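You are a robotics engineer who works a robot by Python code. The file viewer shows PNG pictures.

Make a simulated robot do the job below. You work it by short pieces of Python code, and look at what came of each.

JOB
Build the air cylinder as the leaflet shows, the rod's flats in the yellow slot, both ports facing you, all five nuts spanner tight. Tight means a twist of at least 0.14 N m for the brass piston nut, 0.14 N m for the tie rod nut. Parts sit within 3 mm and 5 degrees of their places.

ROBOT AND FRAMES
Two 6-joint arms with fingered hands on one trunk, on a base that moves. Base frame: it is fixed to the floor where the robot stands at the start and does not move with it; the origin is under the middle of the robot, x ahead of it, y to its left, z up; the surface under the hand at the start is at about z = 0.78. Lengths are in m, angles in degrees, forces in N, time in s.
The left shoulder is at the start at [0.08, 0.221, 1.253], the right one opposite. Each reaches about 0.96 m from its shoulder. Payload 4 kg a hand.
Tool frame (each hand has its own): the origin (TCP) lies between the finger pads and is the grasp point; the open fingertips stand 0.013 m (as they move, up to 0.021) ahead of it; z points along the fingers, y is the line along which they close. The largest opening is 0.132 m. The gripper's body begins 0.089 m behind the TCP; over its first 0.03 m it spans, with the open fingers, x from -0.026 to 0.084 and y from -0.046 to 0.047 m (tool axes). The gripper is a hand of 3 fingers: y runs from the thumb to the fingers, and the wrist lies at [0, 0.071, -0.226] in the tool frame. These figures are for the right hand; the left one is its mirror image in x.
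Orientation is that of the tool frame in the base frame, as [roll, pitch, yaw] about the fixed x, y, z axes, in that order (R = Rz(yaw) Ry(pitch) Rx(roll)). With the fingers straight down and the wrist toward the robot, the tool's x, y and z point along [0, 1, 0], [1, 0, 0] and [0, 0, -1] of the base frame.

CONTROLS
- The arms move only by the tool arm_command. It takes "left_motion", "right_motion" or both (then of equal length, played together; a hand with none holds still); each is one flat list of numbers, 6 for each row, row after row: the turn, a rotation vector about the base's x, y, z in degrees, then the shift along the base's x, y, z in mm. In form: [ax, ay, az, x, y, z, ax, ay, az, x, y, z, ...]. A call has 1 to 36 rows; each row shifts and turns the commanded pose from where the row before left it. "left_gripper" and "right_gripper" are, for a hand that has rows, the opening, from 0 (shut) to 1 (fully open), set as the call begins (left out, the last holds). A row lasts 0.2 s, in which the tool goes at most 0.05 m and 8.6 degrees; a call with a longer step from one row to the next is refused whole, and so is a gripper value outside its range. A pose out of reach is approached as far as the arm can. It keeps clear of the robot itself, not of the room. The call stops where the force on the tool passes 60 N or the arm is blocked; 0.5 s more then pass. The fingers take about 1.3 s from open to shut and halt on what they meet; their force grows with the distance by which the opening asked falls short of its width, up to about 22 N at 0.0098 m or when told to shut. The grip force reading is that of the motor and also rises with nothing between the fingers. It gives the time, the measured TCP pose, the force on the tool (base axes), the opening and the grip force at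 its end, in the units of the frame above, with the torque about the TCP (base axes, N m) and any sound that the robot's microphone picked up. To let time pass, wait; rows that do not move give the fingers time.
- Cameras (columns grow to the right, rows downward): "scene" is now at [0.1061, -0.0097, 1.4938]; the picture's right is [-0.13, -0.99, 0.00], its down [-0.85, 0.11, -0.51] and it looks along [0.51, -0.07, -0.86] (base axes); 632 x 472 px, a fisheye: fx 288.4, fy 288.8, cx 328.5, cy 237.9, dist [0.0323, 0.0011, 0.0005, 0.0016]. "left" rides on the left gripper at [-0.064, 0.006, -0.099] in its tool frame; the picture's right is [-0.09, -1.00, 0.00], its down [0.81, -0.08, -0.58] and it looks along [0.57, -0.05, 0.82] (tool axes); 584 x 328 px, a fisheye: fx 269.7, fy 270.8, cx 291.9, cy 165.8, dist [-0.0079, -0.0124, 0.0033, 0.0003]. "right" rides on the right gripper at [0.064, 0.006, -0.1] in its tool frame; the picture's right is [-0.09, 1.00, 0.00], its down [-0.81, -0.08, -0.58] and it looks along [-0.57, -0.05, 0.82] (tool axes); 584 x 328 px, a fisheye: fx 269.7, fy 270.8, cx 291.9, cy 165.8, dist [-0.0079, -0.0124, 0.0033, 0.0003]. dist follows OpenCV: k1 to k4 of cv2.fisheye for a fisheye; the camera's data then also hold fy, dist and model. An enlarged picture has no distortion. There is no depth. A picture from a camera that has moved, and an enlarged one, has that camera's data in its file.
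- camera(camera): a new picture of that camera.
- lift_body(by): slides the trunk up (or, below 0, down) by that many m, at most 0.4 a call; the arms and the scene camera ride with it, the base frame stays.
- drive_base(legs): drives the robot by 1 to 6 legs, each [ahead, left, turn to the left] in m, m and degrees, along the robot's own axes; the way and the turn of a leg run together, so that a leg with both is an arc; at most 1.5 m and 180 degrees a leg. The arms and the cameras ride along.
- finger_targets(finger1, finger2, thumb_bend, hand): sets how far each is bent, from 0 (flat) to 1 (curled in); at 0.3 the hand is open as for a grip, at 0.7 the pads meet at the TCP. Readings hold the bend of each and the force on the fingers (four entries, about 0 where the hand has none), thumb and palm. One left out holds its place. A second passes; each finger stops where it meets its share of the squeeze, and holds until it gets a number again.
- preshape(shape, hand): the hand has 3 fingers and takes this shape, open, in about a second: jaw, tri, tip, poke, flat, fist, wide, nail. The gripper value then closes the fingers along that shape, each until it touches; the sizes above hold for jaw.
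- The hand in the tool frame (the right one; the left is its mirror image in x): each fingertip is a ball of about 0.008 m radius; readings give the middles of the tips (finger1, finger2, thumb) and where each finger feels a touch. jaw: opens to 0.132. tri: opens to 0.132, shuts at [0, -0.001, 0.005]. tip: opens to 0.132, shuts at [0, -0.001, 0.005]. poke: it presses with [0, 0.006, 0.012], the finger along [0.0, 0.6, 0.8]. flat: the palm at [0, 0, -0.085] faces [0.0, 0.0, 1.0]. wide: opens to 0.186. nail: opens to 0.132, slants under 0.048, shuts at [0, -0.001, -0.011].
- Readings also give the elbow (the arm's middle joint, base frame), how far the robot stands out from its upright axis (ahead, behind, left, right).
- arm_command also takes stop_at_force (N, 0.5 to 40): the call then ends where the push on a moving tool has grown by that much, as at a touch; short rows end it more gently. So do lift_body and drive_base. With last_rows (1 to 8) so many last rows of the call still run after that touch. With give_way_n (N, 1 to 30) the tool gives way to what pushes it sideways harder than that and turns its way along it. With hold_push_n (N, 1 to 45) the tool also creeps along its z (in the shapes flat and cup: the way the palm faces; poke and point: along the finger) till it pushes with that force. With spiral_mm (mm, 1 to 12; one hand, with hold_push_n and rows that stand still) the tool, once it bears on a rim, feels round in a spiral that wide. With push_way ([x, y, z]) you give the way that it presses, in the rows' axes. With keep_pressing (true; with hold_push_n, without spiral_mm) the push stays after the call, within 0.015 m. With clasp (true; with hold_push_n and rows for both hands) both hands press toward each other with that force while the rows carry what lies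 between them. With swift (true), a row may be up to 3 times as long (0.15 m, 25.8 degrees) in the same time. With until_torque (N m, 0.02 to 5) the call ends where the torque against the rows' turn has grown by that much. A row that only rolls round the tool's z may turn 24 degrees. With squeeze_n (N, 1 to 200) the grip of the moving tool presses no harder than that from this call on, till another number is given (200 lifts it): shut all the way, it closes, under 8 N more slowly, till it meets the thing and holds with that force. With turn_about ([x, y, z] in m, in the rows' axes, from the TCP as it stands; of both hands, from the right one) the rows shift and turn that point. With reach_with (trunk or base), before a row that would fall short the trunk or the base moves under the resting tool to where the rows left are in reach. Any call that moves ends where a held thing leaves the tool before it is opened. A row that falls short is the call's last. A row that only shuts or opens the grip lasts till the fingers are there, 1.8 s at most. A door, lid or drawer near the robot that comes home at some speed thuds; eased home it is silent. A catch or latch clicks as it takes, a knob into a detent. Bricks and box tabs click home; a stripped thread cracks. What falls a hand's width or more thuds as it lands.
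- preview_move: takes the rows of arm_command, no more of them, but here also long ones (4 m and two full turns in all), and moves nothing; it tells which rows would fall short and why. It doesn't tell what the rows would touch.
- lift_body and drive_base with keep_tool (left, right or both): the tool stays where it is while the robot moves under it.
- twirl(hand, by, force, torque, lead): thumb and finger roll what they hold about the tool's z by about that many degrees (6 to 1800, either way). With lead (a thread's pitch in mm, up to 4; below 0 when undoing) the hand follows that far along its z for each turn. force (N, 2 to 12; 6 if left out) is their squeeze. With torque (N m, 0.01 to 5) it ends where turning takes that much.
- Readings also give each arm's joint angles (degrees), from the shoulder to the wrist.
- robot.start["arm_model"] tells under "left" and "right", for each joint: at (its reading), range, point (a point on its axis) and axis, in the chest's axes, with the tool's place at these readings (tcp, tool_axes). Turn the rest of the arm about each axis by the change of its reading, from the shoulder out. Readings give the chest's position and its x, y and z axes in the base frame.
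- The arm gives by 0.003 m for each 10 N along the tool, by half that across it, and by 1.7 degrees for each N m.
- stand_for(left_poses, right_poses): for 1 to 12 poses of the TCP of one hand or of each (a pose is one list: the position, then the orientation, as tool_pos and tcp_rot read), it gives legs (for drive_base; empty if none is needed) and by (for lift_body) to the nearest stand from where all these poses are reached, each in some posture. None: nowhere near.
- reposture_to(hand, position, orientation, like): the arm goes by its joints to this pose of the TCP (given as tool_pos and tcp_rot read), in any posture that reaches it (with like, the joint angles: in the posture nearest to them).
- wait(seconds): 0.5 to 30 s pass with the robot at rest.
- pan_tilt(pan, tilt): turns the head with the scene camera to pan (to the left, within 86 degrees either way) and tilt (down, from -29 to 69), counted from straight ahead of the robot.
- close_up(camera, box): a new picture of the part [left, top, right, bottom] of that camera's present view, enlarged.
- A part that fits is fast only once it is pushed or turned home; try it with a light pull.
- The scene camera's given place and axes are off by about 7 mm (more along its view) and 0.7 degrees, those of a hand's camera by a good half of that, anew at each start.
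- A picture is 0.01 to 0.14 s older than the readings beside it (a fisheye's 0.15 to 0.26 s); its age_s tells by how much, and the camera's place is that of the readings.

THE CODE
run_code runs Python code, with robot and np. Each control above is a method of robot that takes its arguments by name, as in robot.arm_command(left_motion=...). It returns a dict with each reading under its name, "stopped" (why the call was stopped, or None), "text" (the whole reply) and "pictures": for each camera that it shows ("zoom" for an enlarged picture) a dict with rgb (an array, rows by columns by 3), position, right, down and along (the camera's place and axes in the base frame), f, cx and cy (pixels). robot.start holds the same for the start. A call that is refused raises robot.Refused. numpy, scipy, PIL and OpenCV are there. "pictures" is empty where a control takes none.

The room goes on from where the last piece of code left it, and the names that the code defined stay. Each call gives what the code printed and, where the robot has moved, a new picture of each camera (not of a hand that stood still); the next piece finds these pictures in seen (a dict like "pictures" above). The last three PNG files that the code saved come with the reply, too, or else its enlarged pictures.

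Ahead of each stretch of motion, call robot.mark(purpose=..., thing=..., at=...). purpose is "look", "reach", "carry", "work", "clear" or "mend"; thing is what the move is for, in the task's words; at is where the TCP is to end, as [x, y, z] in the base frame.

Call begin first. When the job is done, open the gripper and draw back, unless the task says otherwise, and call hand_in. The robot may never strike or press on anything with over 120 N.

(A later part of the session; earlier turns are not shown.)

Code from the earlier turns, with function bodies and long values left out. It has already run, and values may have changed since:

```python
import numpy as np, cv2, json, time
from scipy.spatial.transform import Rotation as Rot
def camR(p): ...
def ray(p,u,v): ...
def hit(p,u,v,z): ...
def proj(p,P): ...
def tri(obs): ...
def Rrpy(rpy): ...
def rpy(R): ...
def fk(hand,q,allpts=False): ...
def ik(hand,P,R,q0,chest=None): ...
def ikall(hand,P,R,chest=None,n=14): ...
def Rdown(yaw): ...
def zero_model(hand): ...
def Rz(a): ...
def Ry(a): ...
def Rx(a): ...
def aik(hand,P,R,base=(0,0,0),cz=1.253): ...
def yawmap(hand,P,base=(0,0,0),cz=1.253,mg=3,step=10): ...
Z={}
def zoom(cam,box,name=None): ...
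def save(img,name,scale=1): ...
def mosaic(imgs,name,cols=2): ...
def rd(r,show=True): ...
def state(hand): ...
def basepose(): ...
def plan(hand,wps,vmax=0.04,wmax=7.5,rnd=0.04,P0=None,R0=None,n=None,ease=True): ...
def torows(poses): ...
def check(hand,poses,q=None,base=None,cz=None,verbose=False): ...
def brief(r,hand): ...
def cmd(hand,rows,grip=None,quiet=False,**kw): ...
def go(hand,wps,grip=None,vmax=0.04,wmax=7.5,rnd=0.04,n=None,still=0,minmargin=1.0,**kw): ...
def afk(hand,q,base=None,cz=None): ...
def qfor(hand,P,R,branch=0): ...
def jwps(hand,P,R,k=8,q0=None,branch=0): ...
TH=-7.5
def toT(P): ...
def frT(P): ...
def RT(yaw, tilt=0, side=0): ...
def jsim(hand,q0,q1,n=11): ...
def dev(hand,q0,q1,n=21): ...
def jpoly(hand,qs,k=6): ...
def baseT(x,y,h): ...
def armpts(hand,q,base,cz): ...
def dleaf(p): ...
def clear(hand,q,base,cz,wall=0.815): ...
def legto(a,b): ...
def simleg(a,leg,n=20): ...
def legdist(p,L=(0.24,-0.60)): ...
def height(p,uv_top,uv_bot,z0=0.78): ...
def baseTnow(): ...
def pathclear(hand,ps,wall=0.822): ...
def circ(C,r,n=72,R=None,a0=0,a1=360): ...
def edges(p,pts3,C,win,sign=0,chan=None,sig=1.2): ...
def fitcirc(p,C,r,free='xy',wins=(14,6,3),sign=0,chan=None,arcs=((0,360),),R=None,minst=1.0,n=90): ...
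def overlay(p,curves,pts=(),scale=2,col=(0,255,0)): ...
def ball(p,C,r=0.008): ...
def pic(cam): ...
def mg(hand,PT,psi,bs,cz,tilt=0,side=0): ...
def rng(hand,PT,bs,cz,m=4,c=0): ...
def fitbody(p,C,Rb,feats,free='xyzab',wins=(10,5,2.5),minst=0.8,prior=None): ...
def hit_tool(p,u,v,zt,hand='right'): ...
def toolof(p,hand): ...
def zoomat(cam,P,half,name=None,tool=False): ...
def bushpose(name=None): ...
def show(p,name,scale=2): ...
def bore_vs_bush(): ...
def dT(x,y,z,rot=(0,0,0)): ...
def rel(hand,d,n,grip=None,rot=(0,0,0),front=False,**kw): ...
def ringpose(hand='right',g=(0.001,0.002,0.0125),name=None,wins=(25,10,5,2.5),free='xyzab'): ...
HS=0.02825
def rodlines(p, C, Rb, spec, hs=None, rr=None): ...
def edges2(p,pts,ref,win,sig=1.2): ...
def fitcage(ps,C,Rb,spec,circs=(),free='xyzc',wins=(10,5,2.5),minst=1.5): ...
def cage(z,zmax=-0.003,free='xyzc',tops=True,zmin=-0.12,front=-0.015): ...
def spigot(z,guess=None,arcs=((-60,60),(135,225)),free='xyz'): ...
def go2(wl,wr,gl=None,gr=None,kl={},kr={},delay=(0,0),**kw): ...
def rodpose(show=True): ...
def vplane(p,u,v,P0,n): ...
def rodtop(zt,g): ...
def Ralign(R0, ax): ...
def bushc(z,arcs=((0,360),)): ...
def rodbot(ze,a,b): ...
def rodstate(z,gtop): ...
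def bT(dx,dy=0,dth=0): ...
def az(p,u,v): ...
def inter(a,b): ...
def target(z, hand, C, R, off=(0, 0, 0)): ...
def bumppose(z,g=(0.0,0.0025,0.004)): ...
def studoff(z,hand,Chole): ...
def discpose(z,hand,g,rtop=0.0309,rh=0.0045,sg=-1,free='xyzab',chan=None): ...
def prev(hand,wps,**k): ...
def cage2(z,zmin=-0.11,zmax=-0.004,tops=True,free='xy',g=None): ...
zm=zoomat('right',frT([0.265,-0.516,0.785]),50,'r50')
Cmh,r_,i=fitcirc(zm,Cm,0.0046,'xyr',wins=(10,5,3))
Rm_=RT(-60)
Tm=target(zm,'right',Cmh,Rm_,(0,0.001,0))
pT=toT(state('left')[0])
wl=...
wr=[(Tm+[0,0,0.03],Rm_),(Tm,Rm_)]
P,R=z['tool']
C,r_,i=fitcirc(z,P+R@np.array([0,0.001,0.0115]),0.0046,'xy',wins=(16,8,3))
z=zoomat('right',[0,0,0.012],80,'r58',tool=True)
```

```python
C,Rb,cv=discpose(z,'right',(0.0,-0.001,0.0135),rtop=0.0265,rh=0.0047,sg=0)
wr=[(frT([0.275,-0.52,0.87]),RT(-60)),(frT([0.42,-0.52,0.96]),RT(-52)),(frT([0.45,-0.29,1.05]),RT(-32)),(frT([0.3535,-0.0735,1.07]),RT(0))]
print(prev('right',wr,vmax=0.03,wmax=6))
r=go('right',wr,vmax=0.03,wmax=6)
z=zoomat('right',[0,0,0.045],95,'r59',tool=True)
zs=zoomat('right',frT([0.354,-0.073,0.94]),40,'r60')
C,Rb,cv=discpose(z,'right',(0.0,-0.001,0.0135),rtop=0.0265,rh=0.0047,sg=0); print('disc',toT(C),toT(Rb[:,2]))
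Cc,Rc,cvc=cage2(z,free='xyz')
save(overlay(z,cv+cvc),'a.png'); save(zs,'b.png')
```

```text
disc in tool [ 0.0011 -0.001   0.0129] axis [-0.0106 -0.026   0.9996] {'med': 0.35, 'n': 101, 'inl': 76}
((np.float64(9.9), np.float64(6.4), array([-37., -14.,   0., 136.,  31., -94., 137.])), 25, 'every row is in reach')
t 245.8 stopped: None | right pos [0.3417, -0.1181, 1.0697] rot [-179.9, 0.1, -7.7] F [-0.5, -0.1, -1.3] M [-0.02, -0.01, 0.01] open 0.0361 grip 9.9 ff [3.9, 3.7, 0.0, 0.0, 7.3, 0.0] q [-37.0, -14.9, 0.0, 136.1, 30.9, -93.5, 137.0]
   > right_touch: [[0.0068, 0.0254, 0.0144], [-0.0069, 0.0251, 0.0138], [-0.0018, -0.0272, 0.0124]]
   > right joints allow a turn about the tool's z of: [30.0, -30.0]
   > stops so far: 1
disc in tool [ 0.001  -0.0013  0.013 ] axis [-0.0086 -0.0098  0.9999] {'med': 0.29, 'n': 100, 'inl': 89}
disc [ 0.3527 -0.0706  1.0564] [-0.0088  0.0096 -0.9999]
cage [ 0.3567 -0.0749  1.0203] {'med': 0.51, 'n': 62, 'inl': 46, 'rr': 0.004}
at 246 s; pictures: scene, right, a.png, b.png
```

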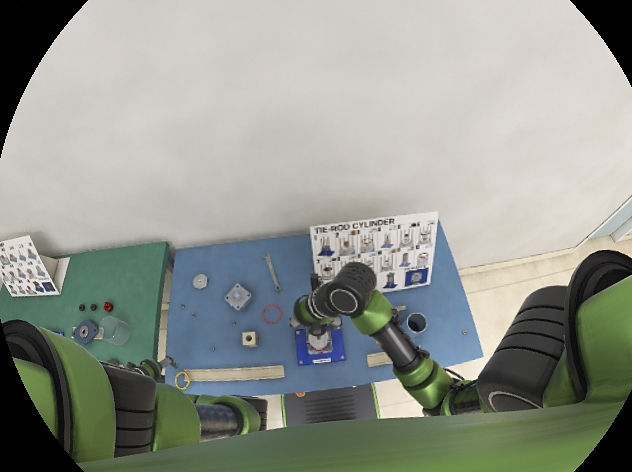

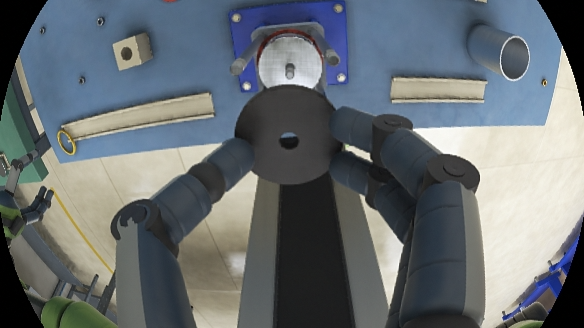

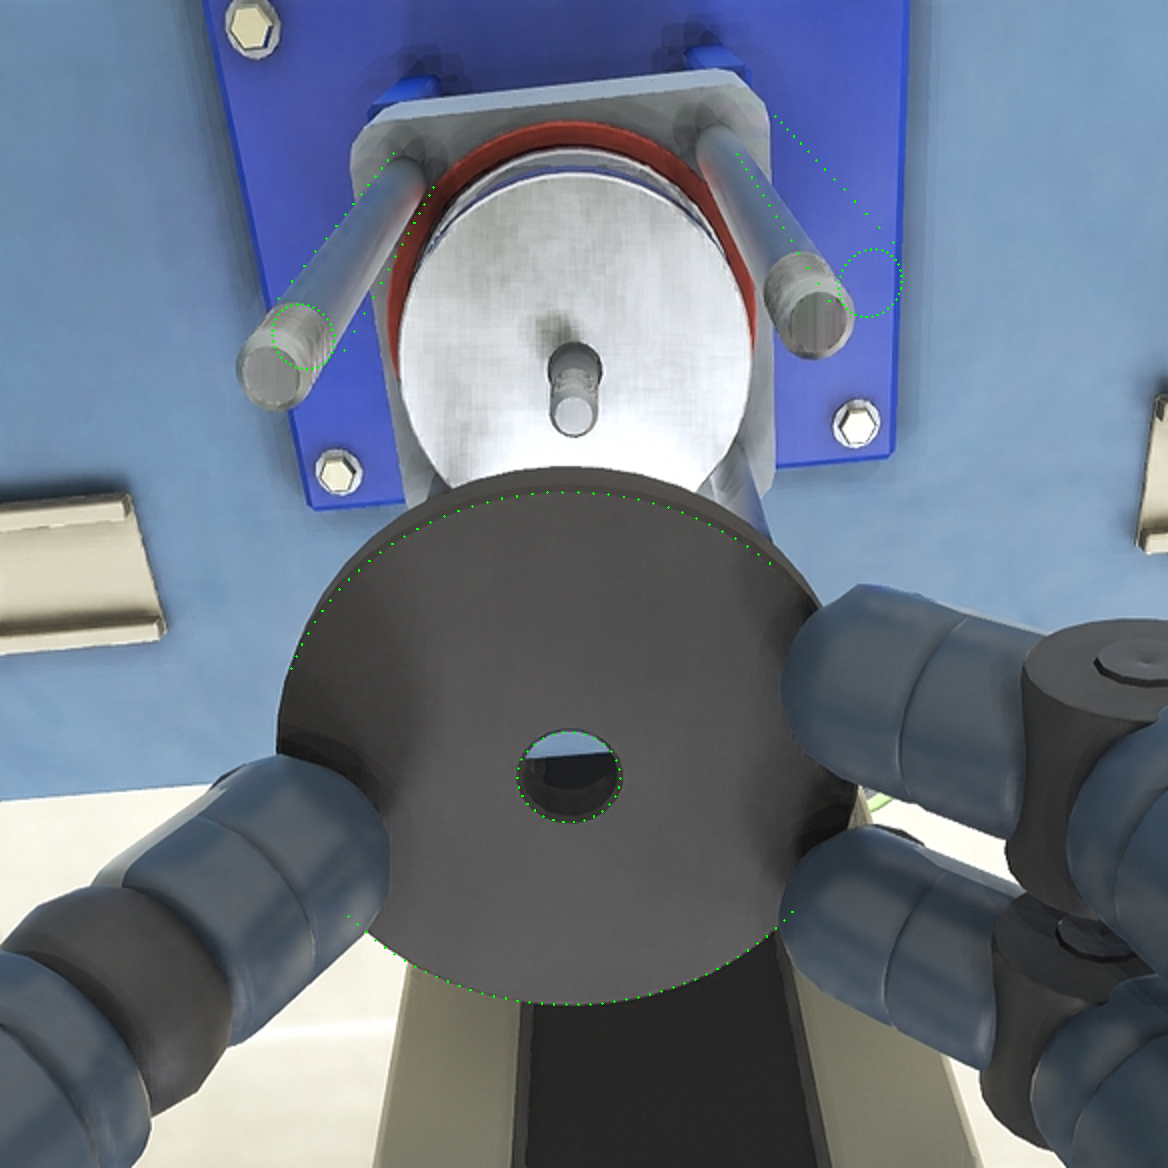

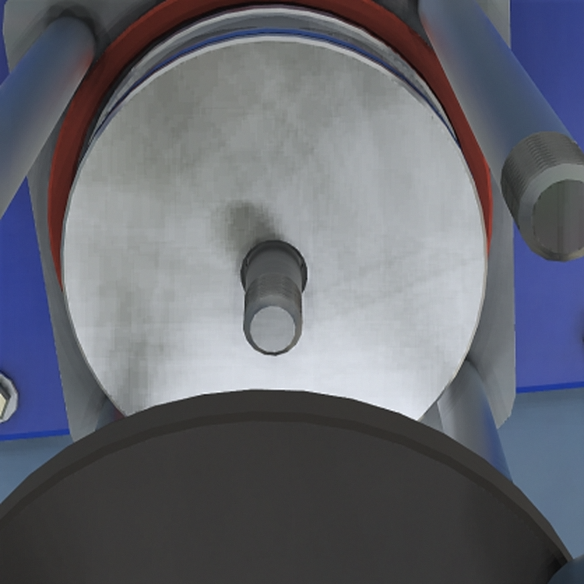

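```python
g=(hit(z,272/2,373/2,1.0175)+hit(z,817/2,320/2,1.0175))/2-frT([HS,0,0])
Cc,Rc,cvc=cage2(z,free='xyz',g=g)
Ct,rt,i=fitcirc(zs,hit(zs,273,328,Cc[2]-0.0775),0.0031,'xyr',wins=(6,3)); print('stud',toT(Ct),rt,i)
print(toT(z['tool'][0]),toT(state('right')[0]))
dS=toT(Ct-Cc); print(dS)
```

```text
cage [ 0.3526 -0.0701  1.0174] {'med': 0.44, 'n': 112, 'inl': 93, 'rr': 0.004}
stud [ 0.3517 -0.0703  0.9399] 0.0031969997257564734 {'rms': 0.64, 'n': 83, 'inl': 52}
[ 0.3517 -0.0719  1.0693] [ 0.3542 -0.0725  1.0697]
[-0.0009 -0.0002 -0.0775]
at 246 s; pictures: none, as the robot has not moved
```

```python
P,R=state('right'); Pg=P+frT([-0.0005,0.0003,0]); Pg[2]=0.965
r=go('right',[(Pg,RT(0))],vmax=0.025)
z=zoomat('right',[0,0,0.0],125,'r61',tool=True)
C,Rb,cv=discpose(z,'right',(0.001,-0.0013,0.013),rtop=0.0265,rh=0.0047,sg=0); print('disc',toT(C),toT(Rb[:,2]))
Cc,Rc,cvc=cage2(z,zmin=-0.10,zmax=-0.02,tops=False,g=frT([0.353,-0.0715,1.018]))
save(overlay(z,cv+cvc),'a.png')
```

```text
t 247.5 stopped: None | right pos [0.3393, -0.117, 0.9654] rot [-179.8, 0.2, -7.7] F [0.2, 0.6, -0.7] M [-0.02, 0.05, -0.01] open 0.0361 grip 10.1 ff [3.8, 3.5, 0.0, 0.1, 7.3, 0.0] q [-37.2, -19.6, 0.0, 121.5, 31.8, -76.8, 127.2]
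   > right_touch: [[0.0072, 0.0248, 0.0144], [-0.0071, 0.025, 0.014], [-0.0011, -0.0272, 0.0128]]
   > right joints allow a turn about the tool's z of: [30.0, -50.0]
   > stops so far: 1
disc in tool [ 0.0012 -0.0013  0.0127] axis [-0.004  -0.0055  1.    ] {'med': 0.2, 'n': 103, 'inl': 96}
disc [ 0.3503 -0.0699  0.9522] [-0.0047  0.0088 -1.    ]
cage [ 0.3519 -0.0721  1.018 ] {'med': 0.25, 'n': 53, 'inl': 47, 'rr': 0.004}
at 248 s; pictures: scene, right, a.png
```

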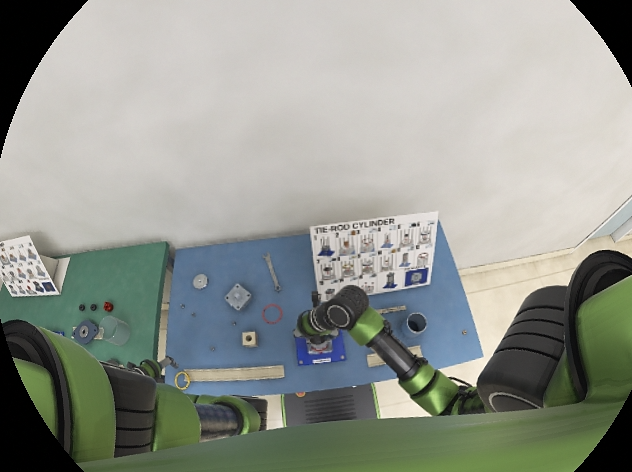

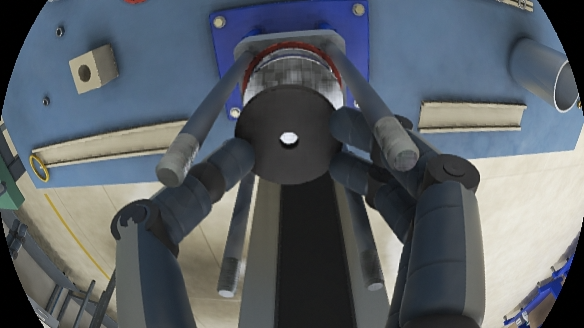

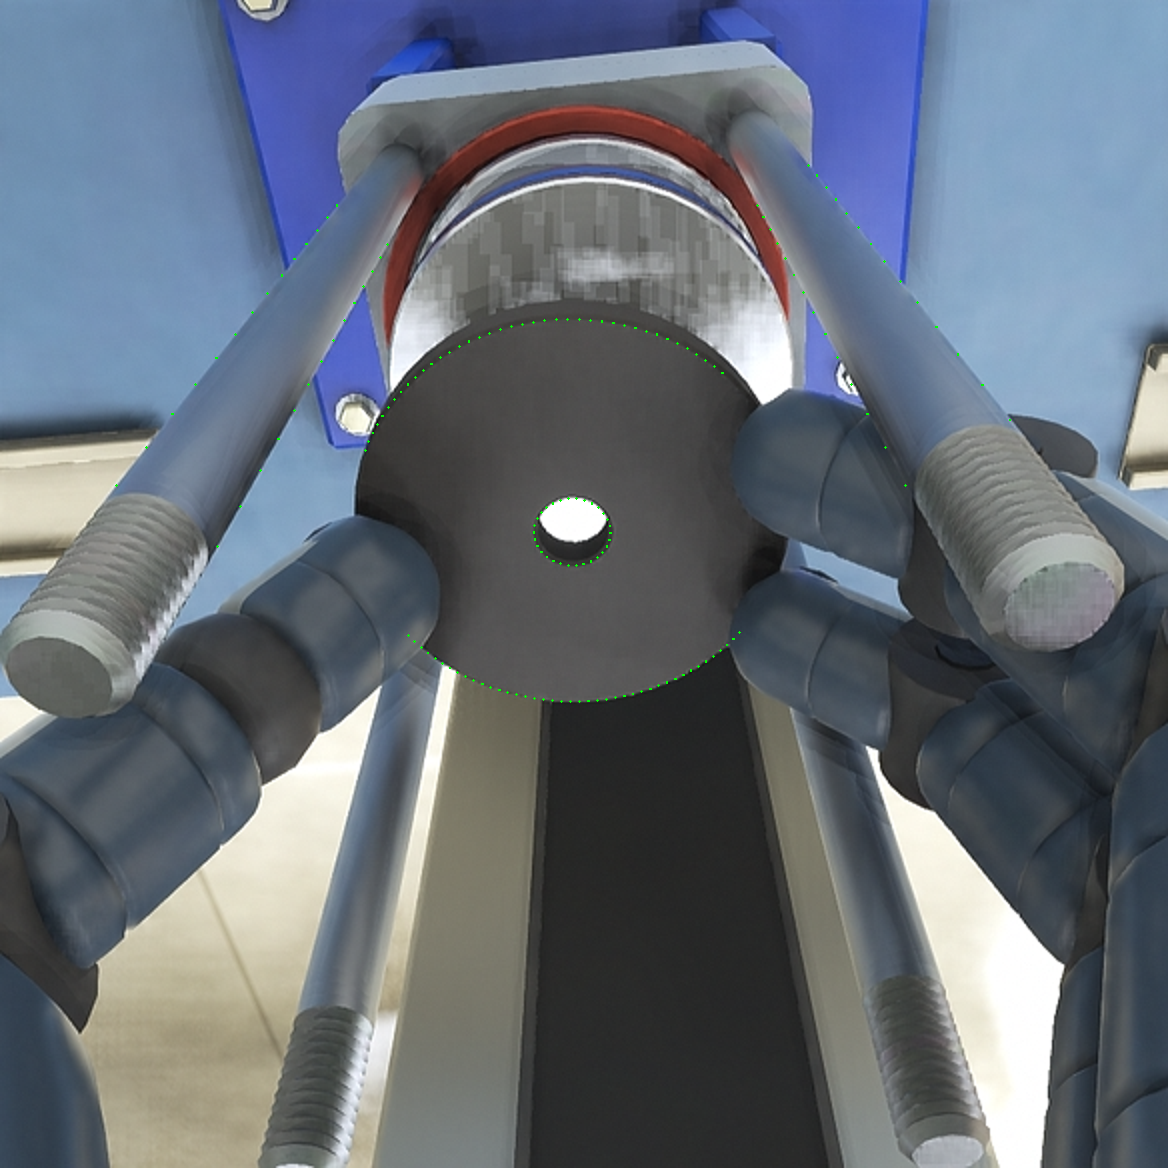

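```python
r=cmd('right',dT(1.4,-2.4,-1.5)+dT(0,0,-1.5))
def magcheck():
    z=zoomat('right',[0,0,0.0],125,tool=True)
    C,Rb,cv=discpose(z,'right',(0.001,-0.0013,0.013),rtop=0.0265,rh=0.0047,sg=0)
    Cc,Rc,cvc=cage2(z,zmin=-0.10,zmax=-0.02,tops=False,g=frT([0.352,-0.072,1.018]))
    d=toT(Cc-C)*1000; print('off',d); return d
d=magcheck(); z=zoomat('right',[0,0,0.013],25,'r62',tool=True)
```

```text
t 248.6 stopped: None | right pos [0.3405, -0.1202, 0.9604] rot [-179.8, 0.2, -7.7] F [-0.4, -0.4, -0.2] M [-0.02, -0.02, 0.0] open 0.0361 grip 10.3 ff [3.9, 3.6, 0.0, 0.1, 7.2, 0.0] q [-36.5, -19.7, 0.0, 121.1, 32.1, -76.8, 126.3]
   > right_touch: [[0.0067, 0.0254, 0.0133], [-0.0078, 0.0246, 0.0146], [-0.0011, -0.0265, 0.013]]
   > right joints allow a turn about the tool's z of: [30.0, -50.0]
   > stops so far: 1
disc in tool [ 0.0024 -0.001   0.0134] axis [-0.0995 -0.0242  0.9947] {'med': 0.33, 'n': 80, 'inl': 68}
cage [ 0.3533 -0.0719  1.018 ] {'med': 0.49, 'n': 53, 'inl': 46, 'rr': 0.004}
off [-0.8444  0.7016 69.6063]
at 249 s; pictures: scene, right, 517_zoom.png, 518_zoom.png
```

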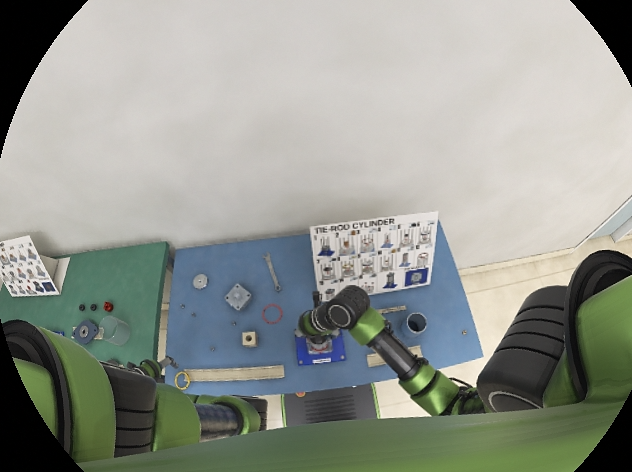

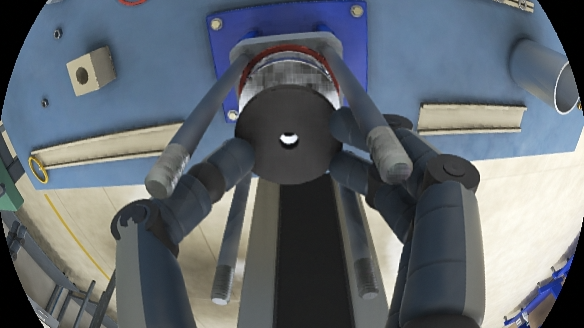

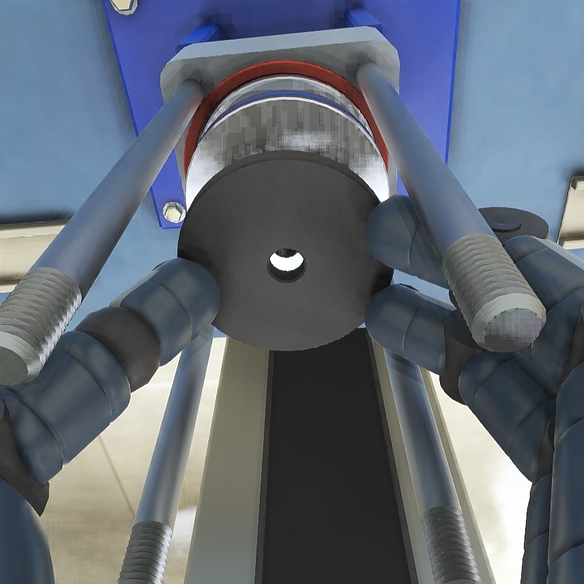

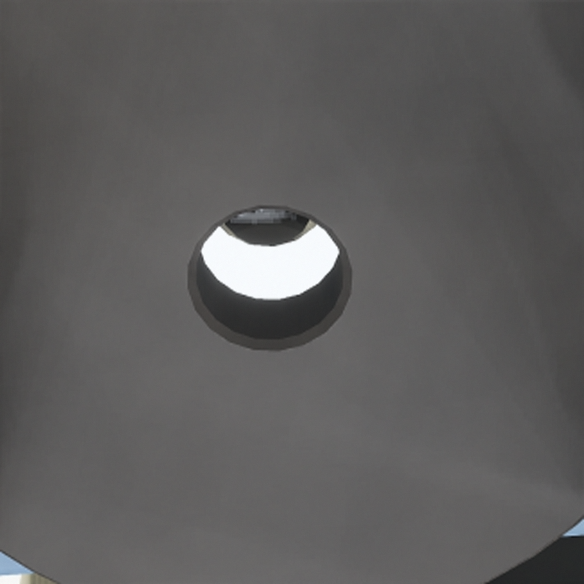

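```python
rows=dT(0.4,0.2,-1.5)+dT(0,0,-2)*4+dT(0,0,-4)*5
r=cmd('right',rows,stop_at_force=3)
z=zoomat('right',[0,0,0.013],80,'r63',tool=True)
```

```text
t 251.1 stopped: None | right pos [0.3407, -0.1198, 0.931] rot [-179.8, 0.2, -7.7] F [-0.4, -0.1, -0.6] M [0.02, 0.01, -0.01] open 0.0361 grip 10.3 ff [3.8, 3.8, 0.1, 0.1, 7.3, 0.0] q [-36.5, -19.9, 0.0, 116.3, 32.9, -72.6, 123.5]
   > right_touch: [[0.0061, 0.0251, 0.0139], [-0.0072, 0.0251, 0.0145], [-0.0009, -0.0272, 0.0136]]
   > right joints allow a turn about the tool's z of: [30.0, -60.0]
   > stops so far: 1
at 251 s; pictures: scene, right, 522_zoom.png
```

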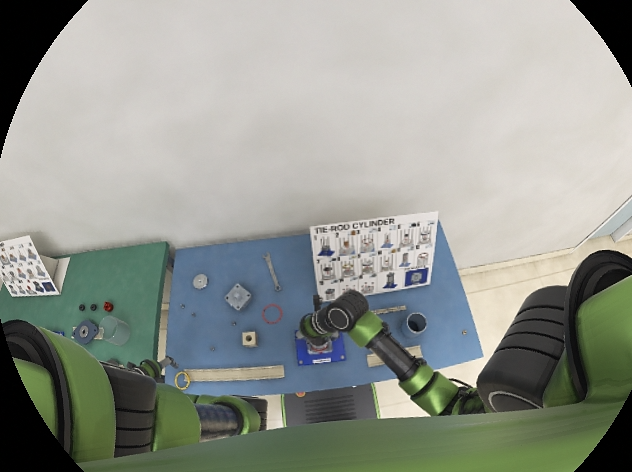

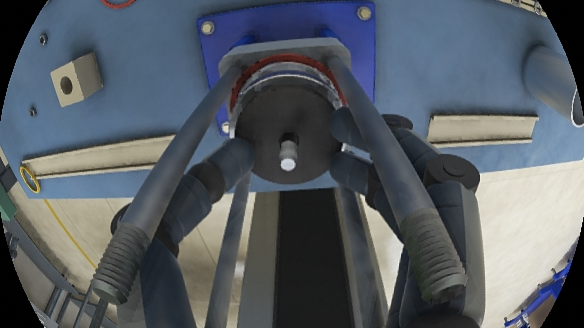

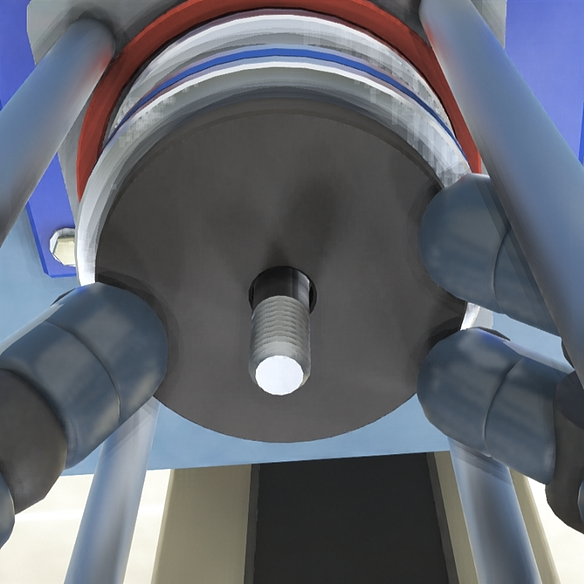

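```python
robot.mark(purpose='clear',thing='black magnet',at=[float(x) for x in frT([0.354,-0.074,1.08])])
r=cmd('right',dT(0,0,-1)+[0.0]*6*2,grip=0.42,squeeze_n=200)
z=zoomat('right',[0,0,0.013],80,'r64',tool=True)
zy=zoomat('left',frT([0.252,0.411,0.79]),52,'l64'); zsy=zoomat('scene',frT([0.252,0.411,0.79]),12,'s64')
yel=(0.5,0.5,-1)
C=hit(zy,320,235,0.79)
zy0=Z['l57']; C=hit(zy0,322,232,0.79)
feats=[dict(z=0,r=0.031,sign=-1,chan=yel),dict(z=0,r=0.027,sign=1,chan=yel)]
Cy,Ry_,i,cv=fitbody(zy,C,Rz(TH),feats,free='xyzab',wins=(14,8,4,2.5)); print(toT(Cy),toT(Ry_[:,2]),i)
save(overlay(zy,cv),'a.png'); save(overlay(zsy,cv),'b.png'); save(z,'c.png')
```

```text
t 252.0 stopped: None | right pos [0.3412, -0.1195, 0.931] rot [-179.8, 0.2, -7.7] F [-0.9, 0.2, 0.4] M [-0.02, -0.02, -0.01] open 0.0549 grip 0.1 ff [0.0, 0.0, 0.0, 0.0, 0.0, 0.0] q [-36.5, -19.8, 0.0, 116.2, 32.8, -72.5, 123.5]
   > left_mean force: [-0.07, 0.22, 0.06]
   > right_mean force: [-0.32, 0.23, -0.16]
   > right joints allow a turn about the tool's z of: [30.0, -60.0]
   > stops so far: 1
[0.2605 0.4227 0.7923] [-0.004   0.1359  0.9907] {'med': 0.26, 'n': 172, 'inl': 165}
at 252 s; pictures: scene, right, a.png, b.png, c.png
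```

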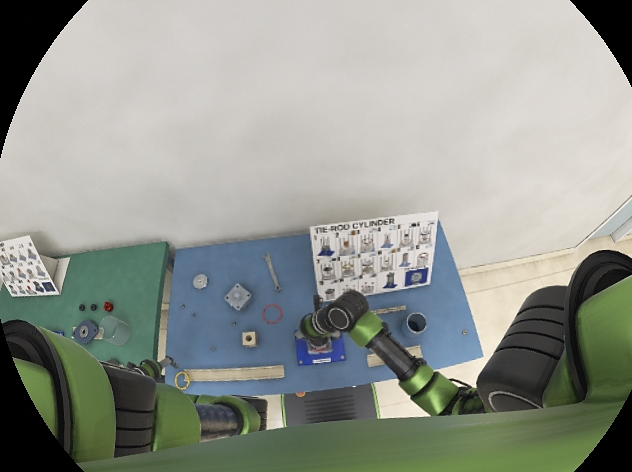

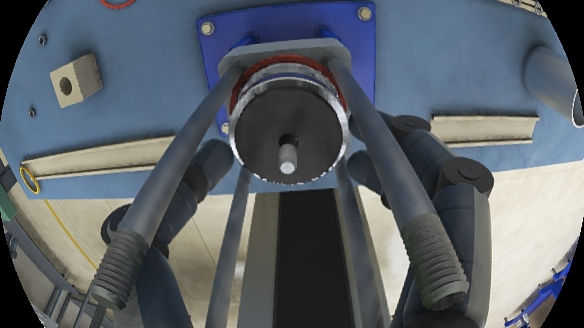

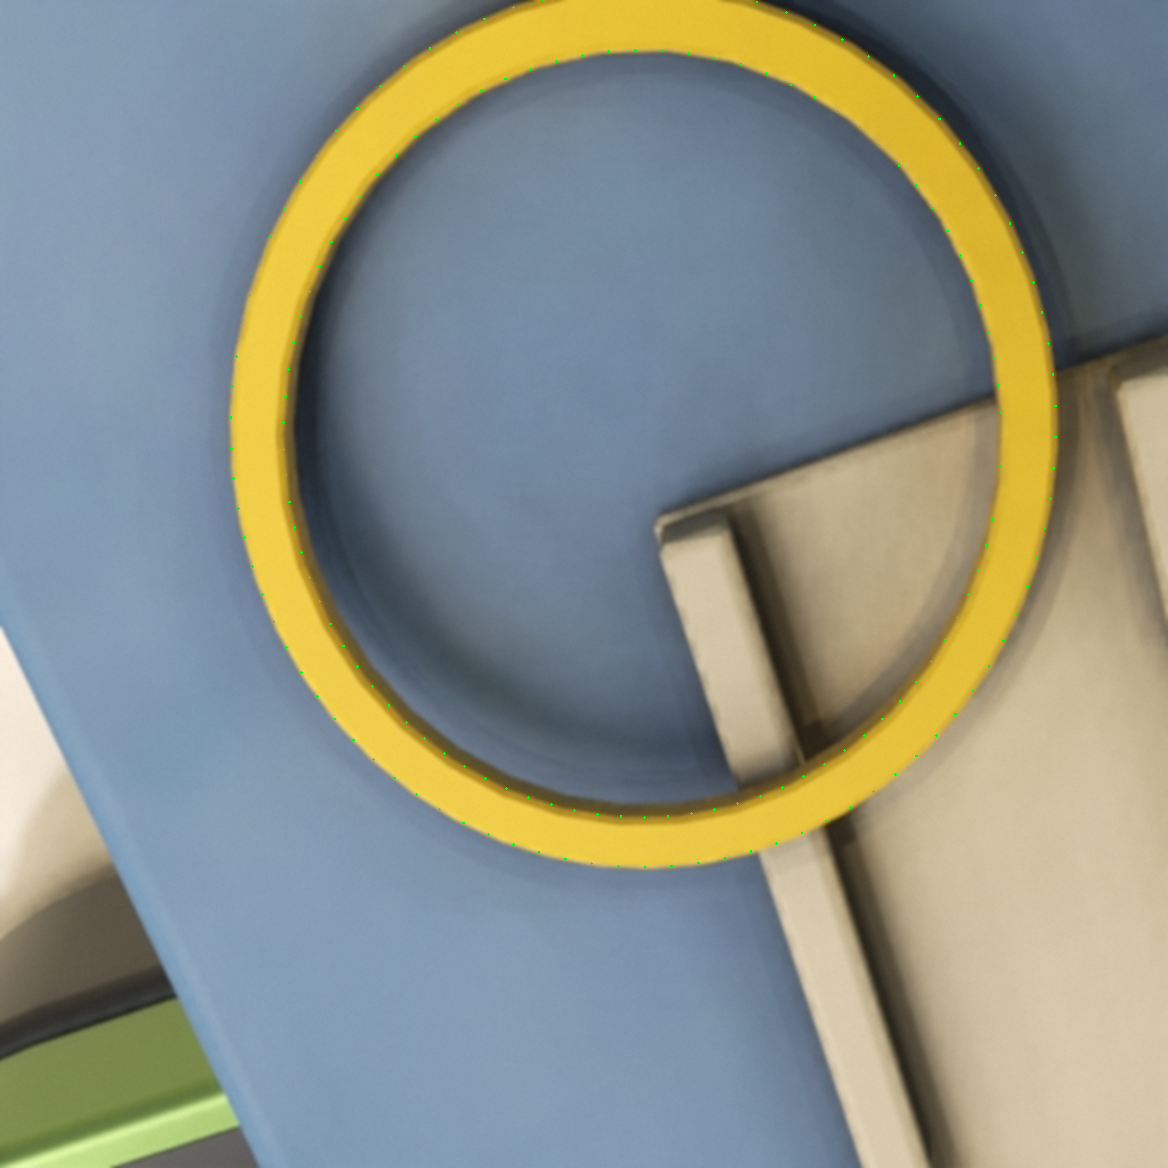

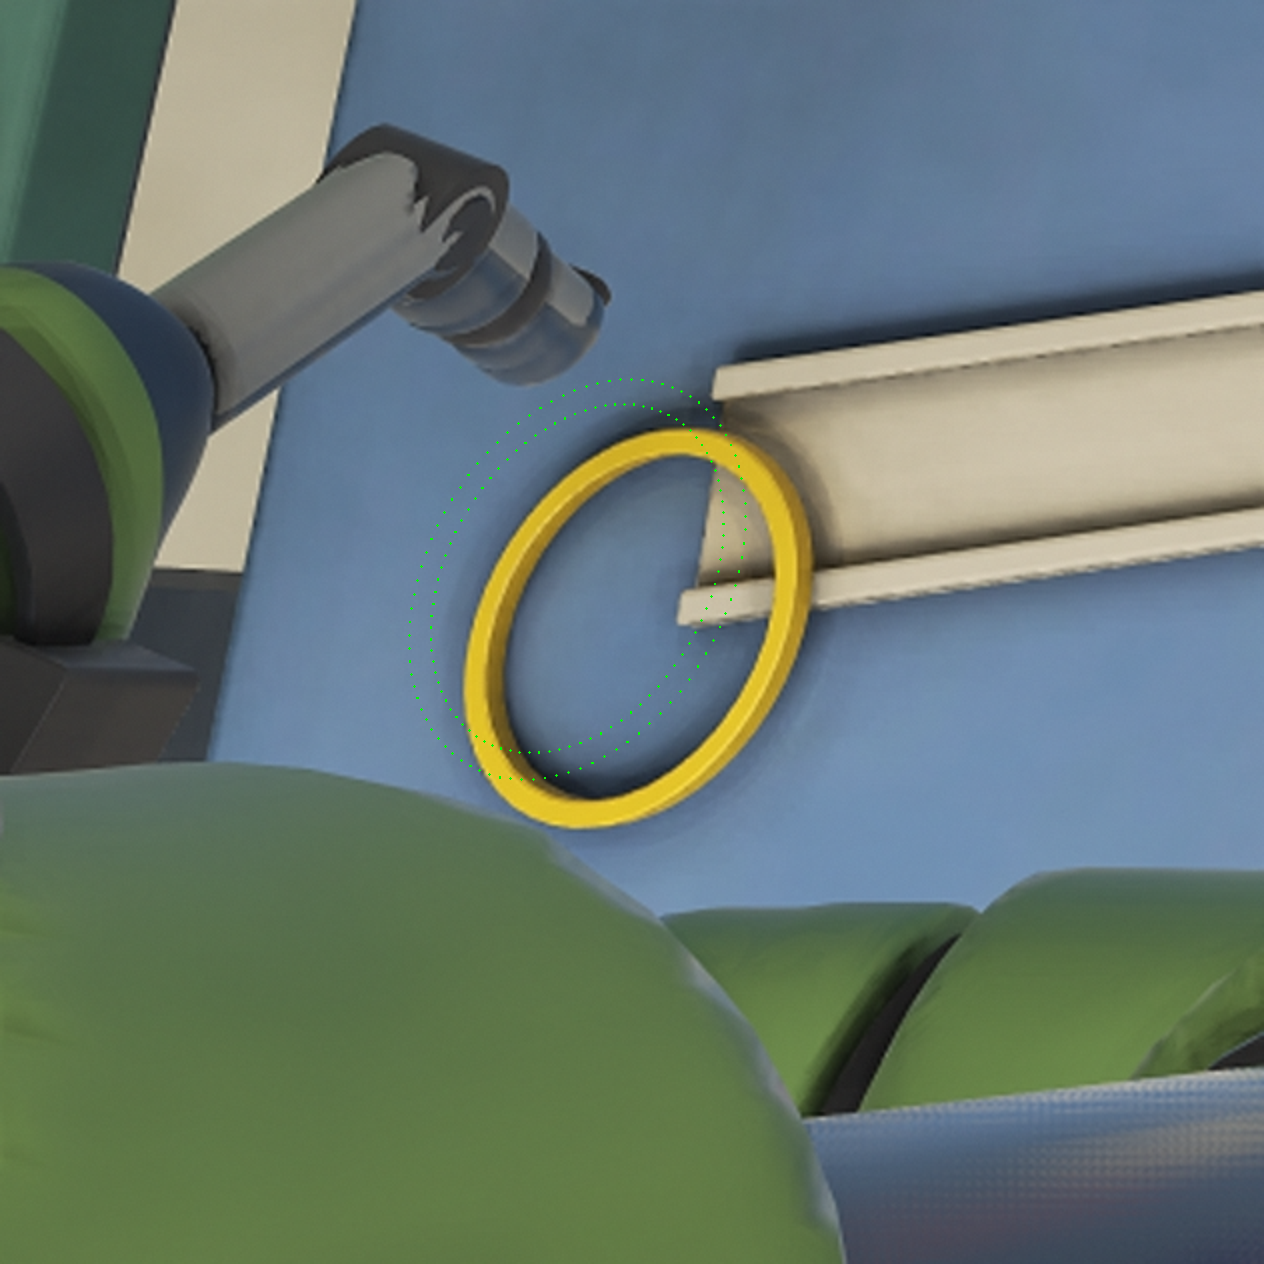

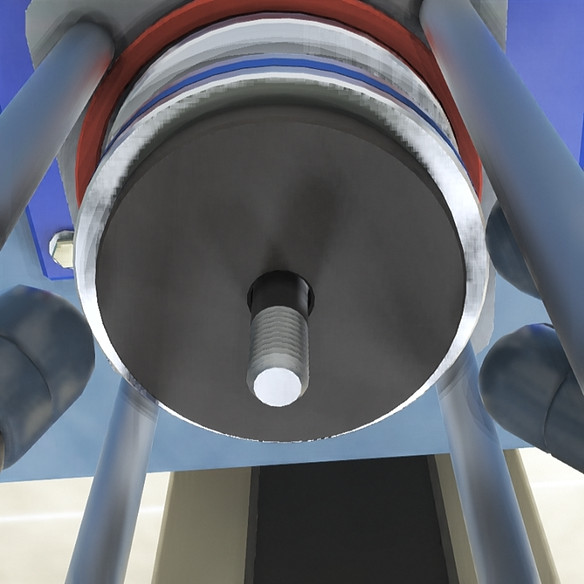

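```python
print('far rail corner',toT(hit(zy,1120/2,385/2,0.789)),'near rail',toT(hit(zy,662/2,545/2,0.789)))
def Rto(R0,zdir):
    a=R0[:,2]; v=np.cross(a,zdir); s=np.linalg.norm(v)
    return Rot.from_rotvec(v/s*np.arcsin(s)).as_matrix()@R0 if s>1e-9 else R0
ny=Ry_[:,2]; Ryel=Rto(RT(280),-ny)
# put the ring centre on the ray at the height that resting on the bench implies
o=np.array(zy['position']); dz=toolof(zy,'left')[0][2]-state('left')[0][2]; print('cam-read dz',dz)
zc=0.7804+0.031*0.136+0.005+dz; Cy2=o+(Cy-o)*(zc-o[2])/(Cy[2]-o[2]); print(toT(Cy2), 'radius',0.031*(zc-o[2])/(Cy[2]-o[2]))
Ty=target(zy,'left',Cy2,Ryel,(0,0.001,0.012)); print(toT(Ty))
pT=toT(state('right')[0])
wl=[(Ty+ny*0.03,Ryel),(Ty,Ryel)]
wr=[(frT([pT[0],pT[1],1.08]),RT(0)),(frT([0.45,-0.29,1.05]),RT(-32)),(frT([0.42,-0.53,0.95]),RT(-50)),(frT([0.303,-0.597,0.87]),RT(-55))]
print(prev('left',wl,vmax=0.015,wmax=5,rnd=0.015)); print(prev('right',wr,rnd=0.03))
```

```text
far rail corner [0.2961 0.4149 0.789 ] near rail [0.2598 0.4152 0.789 ]
cam-read dz 0.0013183059903609795
[0.2604 0.4224 0.7909] radius 0.03119830801790271
[0.2626 0.4258 0.8015]
((np.float64(12.6), np.float64(3.6), array([ 81.,  -9.,   0.,  85.,  41., -73., 100.])), 10, 'every row is in reach')
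((np.float64(9.1), np.float64(8.5), array([  74.,   -4.,    0.,   92.,   38., -101.,   74.])), 21, 'every row is in reach')
at 252 s; pictures: scene
```

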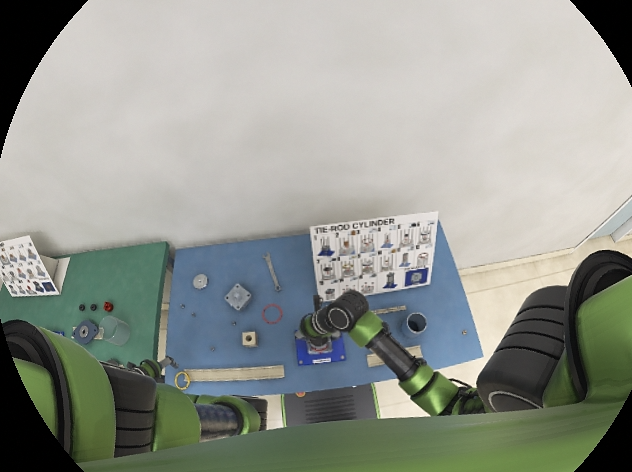

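```python
robot.mark(purpose='reach',thing='yellow ring (left hand); right hand on to the brass nut',at=[float(x) for x in Ty])
r=go2(wl,wr,kl=dict(vmax=0.012,wmax=4,rnd=0.015),kr=dict(rnd=0.03))
def yelpose(z,g,R0=None,free='xyzab',hand='left'):
    P,R=z['tool']; s=180 if hand=='left' else 0
    A=lambda a,b:(a+s,b+s)
    near=A(-50,62); far=A(118,235)
    feats=[dict(z=0.005,r=0.0312,arcs=(near,),sign=-1,chan=yel),dict(z=0,r=0.0271,arcs=(near,),sign=1,chan=yel),dict(z=0,r=0.0312,arcs=(far,),sign=-1,chan=yel),dict(z=0.005,r=0.0271,arcs=(far,),sign=1,chan=yel)]
    C,Rb,i,cv=fitbody(z,P+R@np.array(g),R,feats,free='xy',wins=(20,10),minst=2)
    C,Rb,i,cv=fitbody(z,C,R,feats,free=free,wins=(10,5,2.5),minst=2)
    print('ring in tool',R.T@(C-P),'axis',R.T@Rb[:,2],i); return C,Rb,cv
z=zoomat('left',[0,0,0.012],100,'l65',tool=True); C,Rb,cv=yelpose(z,(0,0.001,0.012)); save(overlay(z,cv),'a.png')
```

```text
t 257.3 stopped: None | left pos [0.3155, 0.3877, 0.8005] rot [178.8, -7.6, -87.3] F [0.5, 0.7, 0.5] M [-0.01, -0.02, 0.0] open 0.0759 grip 0.1 ff [0.0, 0.1, 0.1, 0.1, 0.0, 0.0] q [82.0, -9.1, 0.0, 84.9, 41.0, -73.5, 99.5]
   > left joints allow a turn about the tool's z of: [80.0, -50.0]
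   > right joints allow a turn about the tool's z of: [90.0, -30.0]
   > stops so far: 1
t 257.3 stopped: None | right pos [0.2243, -0.6346, 0.8699] rot [179.7, -0.2, -62.5] F [-0.3, -0.2, 0.3] M [0.0, 0.0, 0.01] open 0.055 grip 0.1 ff [0.1, 0.0, 0.0, 0.1, 0.1, 0.0] q [74.5, -3.8, 0.0, 91.9, 37.9, -100.6, 73.5]
   > left joints allow a turn about the tool's z of: [80.0, -50.0]
   > right joints allow a turn about the tool's z of: [90.0, -30.0]
   > stops so far: 1
ring in tool [-0.0005  0.0013  0.0117] axis [ 0.0193 -0.0047  0.9998] {'med': 0.45, 'n': 109, 'inl': 82}
at 257 s; pictures: scene, right, left, a.png
```

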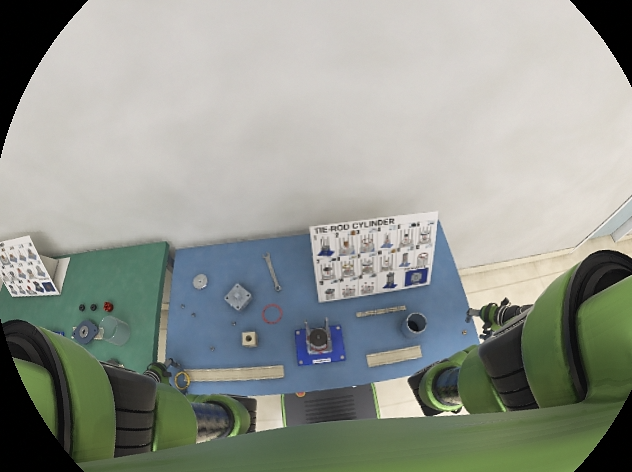

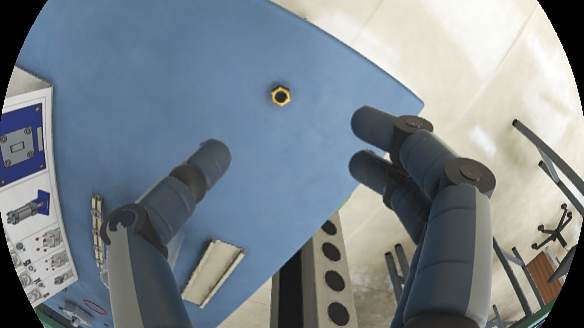

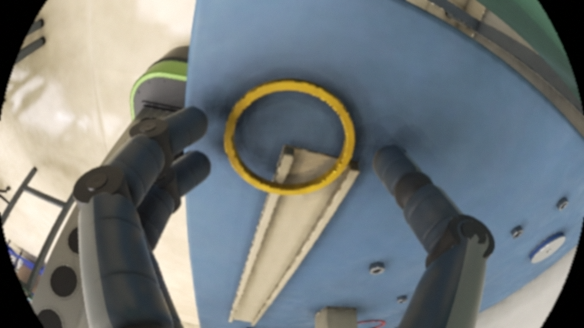

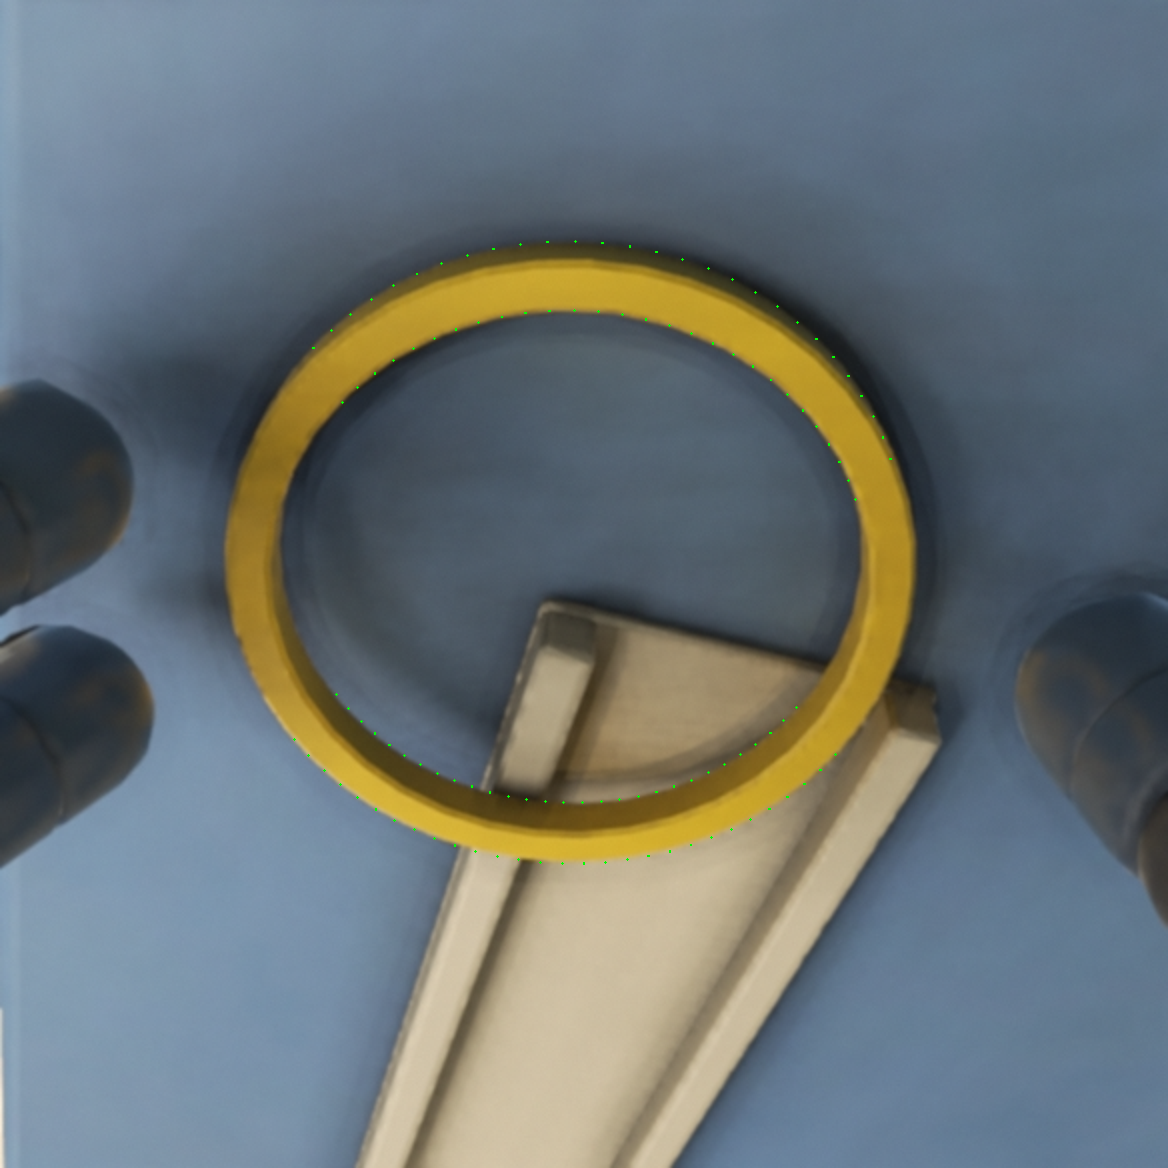

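```python
d=-ny*4.0
r=cmd('left',[0,0,0,*map(float,d/2)]*2+[0.0]*6*2,hold_push_n=2.5)
r=cmd('left',[0.0]*6*4,grip=0,squeeze_n=6,hold_push_n=2)
robot.mark(purpose='carry',thing='yellow ring round the magnet',at=[float(x) for x in frT([0.355,-0.077,0.925])])
r=cmd('left',dT(0,0,1.5)*2+dT(0,0,3)+dT(0,0,6)+dT(0,0,10))
z=zoomat('left',[0,0,0.008],90,'l66',tool=True); C,Rb,cv=yelpose(z,(0,0.002,0.007)); save(overlay(z,cv),'a.png')
```

```text
t 258.4 stopped: None | left pos [0.3153, 0.3854, 0.7953] rot [178.8, -7.5, -87.3] F [0.3, -0.6, 2.4] M [0.0, 0.04, 0.02] open 0.0759 grip 0.0 ff [1.9, 0.0, 0.0, 0.0, 1.0, 0.0] q [81.9, -8.9, 0.0, 83.7, 41.1, -72.7, 98.7]
   > left_mean force: [0.22, 0.05, 1.31]
   > left_touch: [[-0.0162, 0.0482, 0.0141], -, [-0.0051, -0.0521, 0.0133]]
   > right_mean force: [-0.22, 0.22, 0.35]
   > left joints allow a turn about the tool's z of: [90.0, -50.0]
   > stops so far: 1
t 259.8 stopped: None | left pos [0.3155, 0.3856, 0.7957] rot [178.8, -7.6, -87.3] F [0.4, 0.2, 1.1] M [0.03, 0.02, 0.01] open 0.0568 grip 6.0 ff [2.4, 1.5, 0.0, 0.0, 3.2, 0.0] q [81.9, -8.9, 0.0, 83.8, 41.1, -72.7, 98.8]
   > left_mean force: [-0.02, 0.09, 2.26]
   > left_touch: [[-0.012, 0.0318, 0.0086], [0.0089, 0.029, 0.0058], [-0.0014, -0.0321, 0.0076]]
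   > right_mean force: [-0.42, 0.08, 0.1]
   > left joints allow a turn about the tool's z of: [90.0, -50.0]
   > stops so far: 1
t 261.9 stopped: stopped in row 5 (left hand): the held thing left the tool; the commanded pose is now the measured one | left pos [0.3148, 0.3848, 0.8161] rot [178.8, -7.6, -87.3] F [0.1, -0.3, 0.7] M [0.01, 0.0, -0.01] open 0.0354 grip 0.2 ff [0.1, 0.0, 0.0, 0.1, 0.0, 0.0] q [82.0, -10.1, 0.0, 88.6, 40.5, -75.6, 101.2]
   > left joints allow a turn about the tool's z of: [70.0, -50.0]
   > stops so far: 1
   > stopped in row 5 (left hand): the held thing left the tool; the commanded pose is now the measured one
ring in tool [0.0037 0.0013 0.0078] axis [ 0.0294 -0.019   0.9994] {'med': 0.09, 'n': 7, 'inl': 5}
at 263 s; pictures: scene, left, a.png
```

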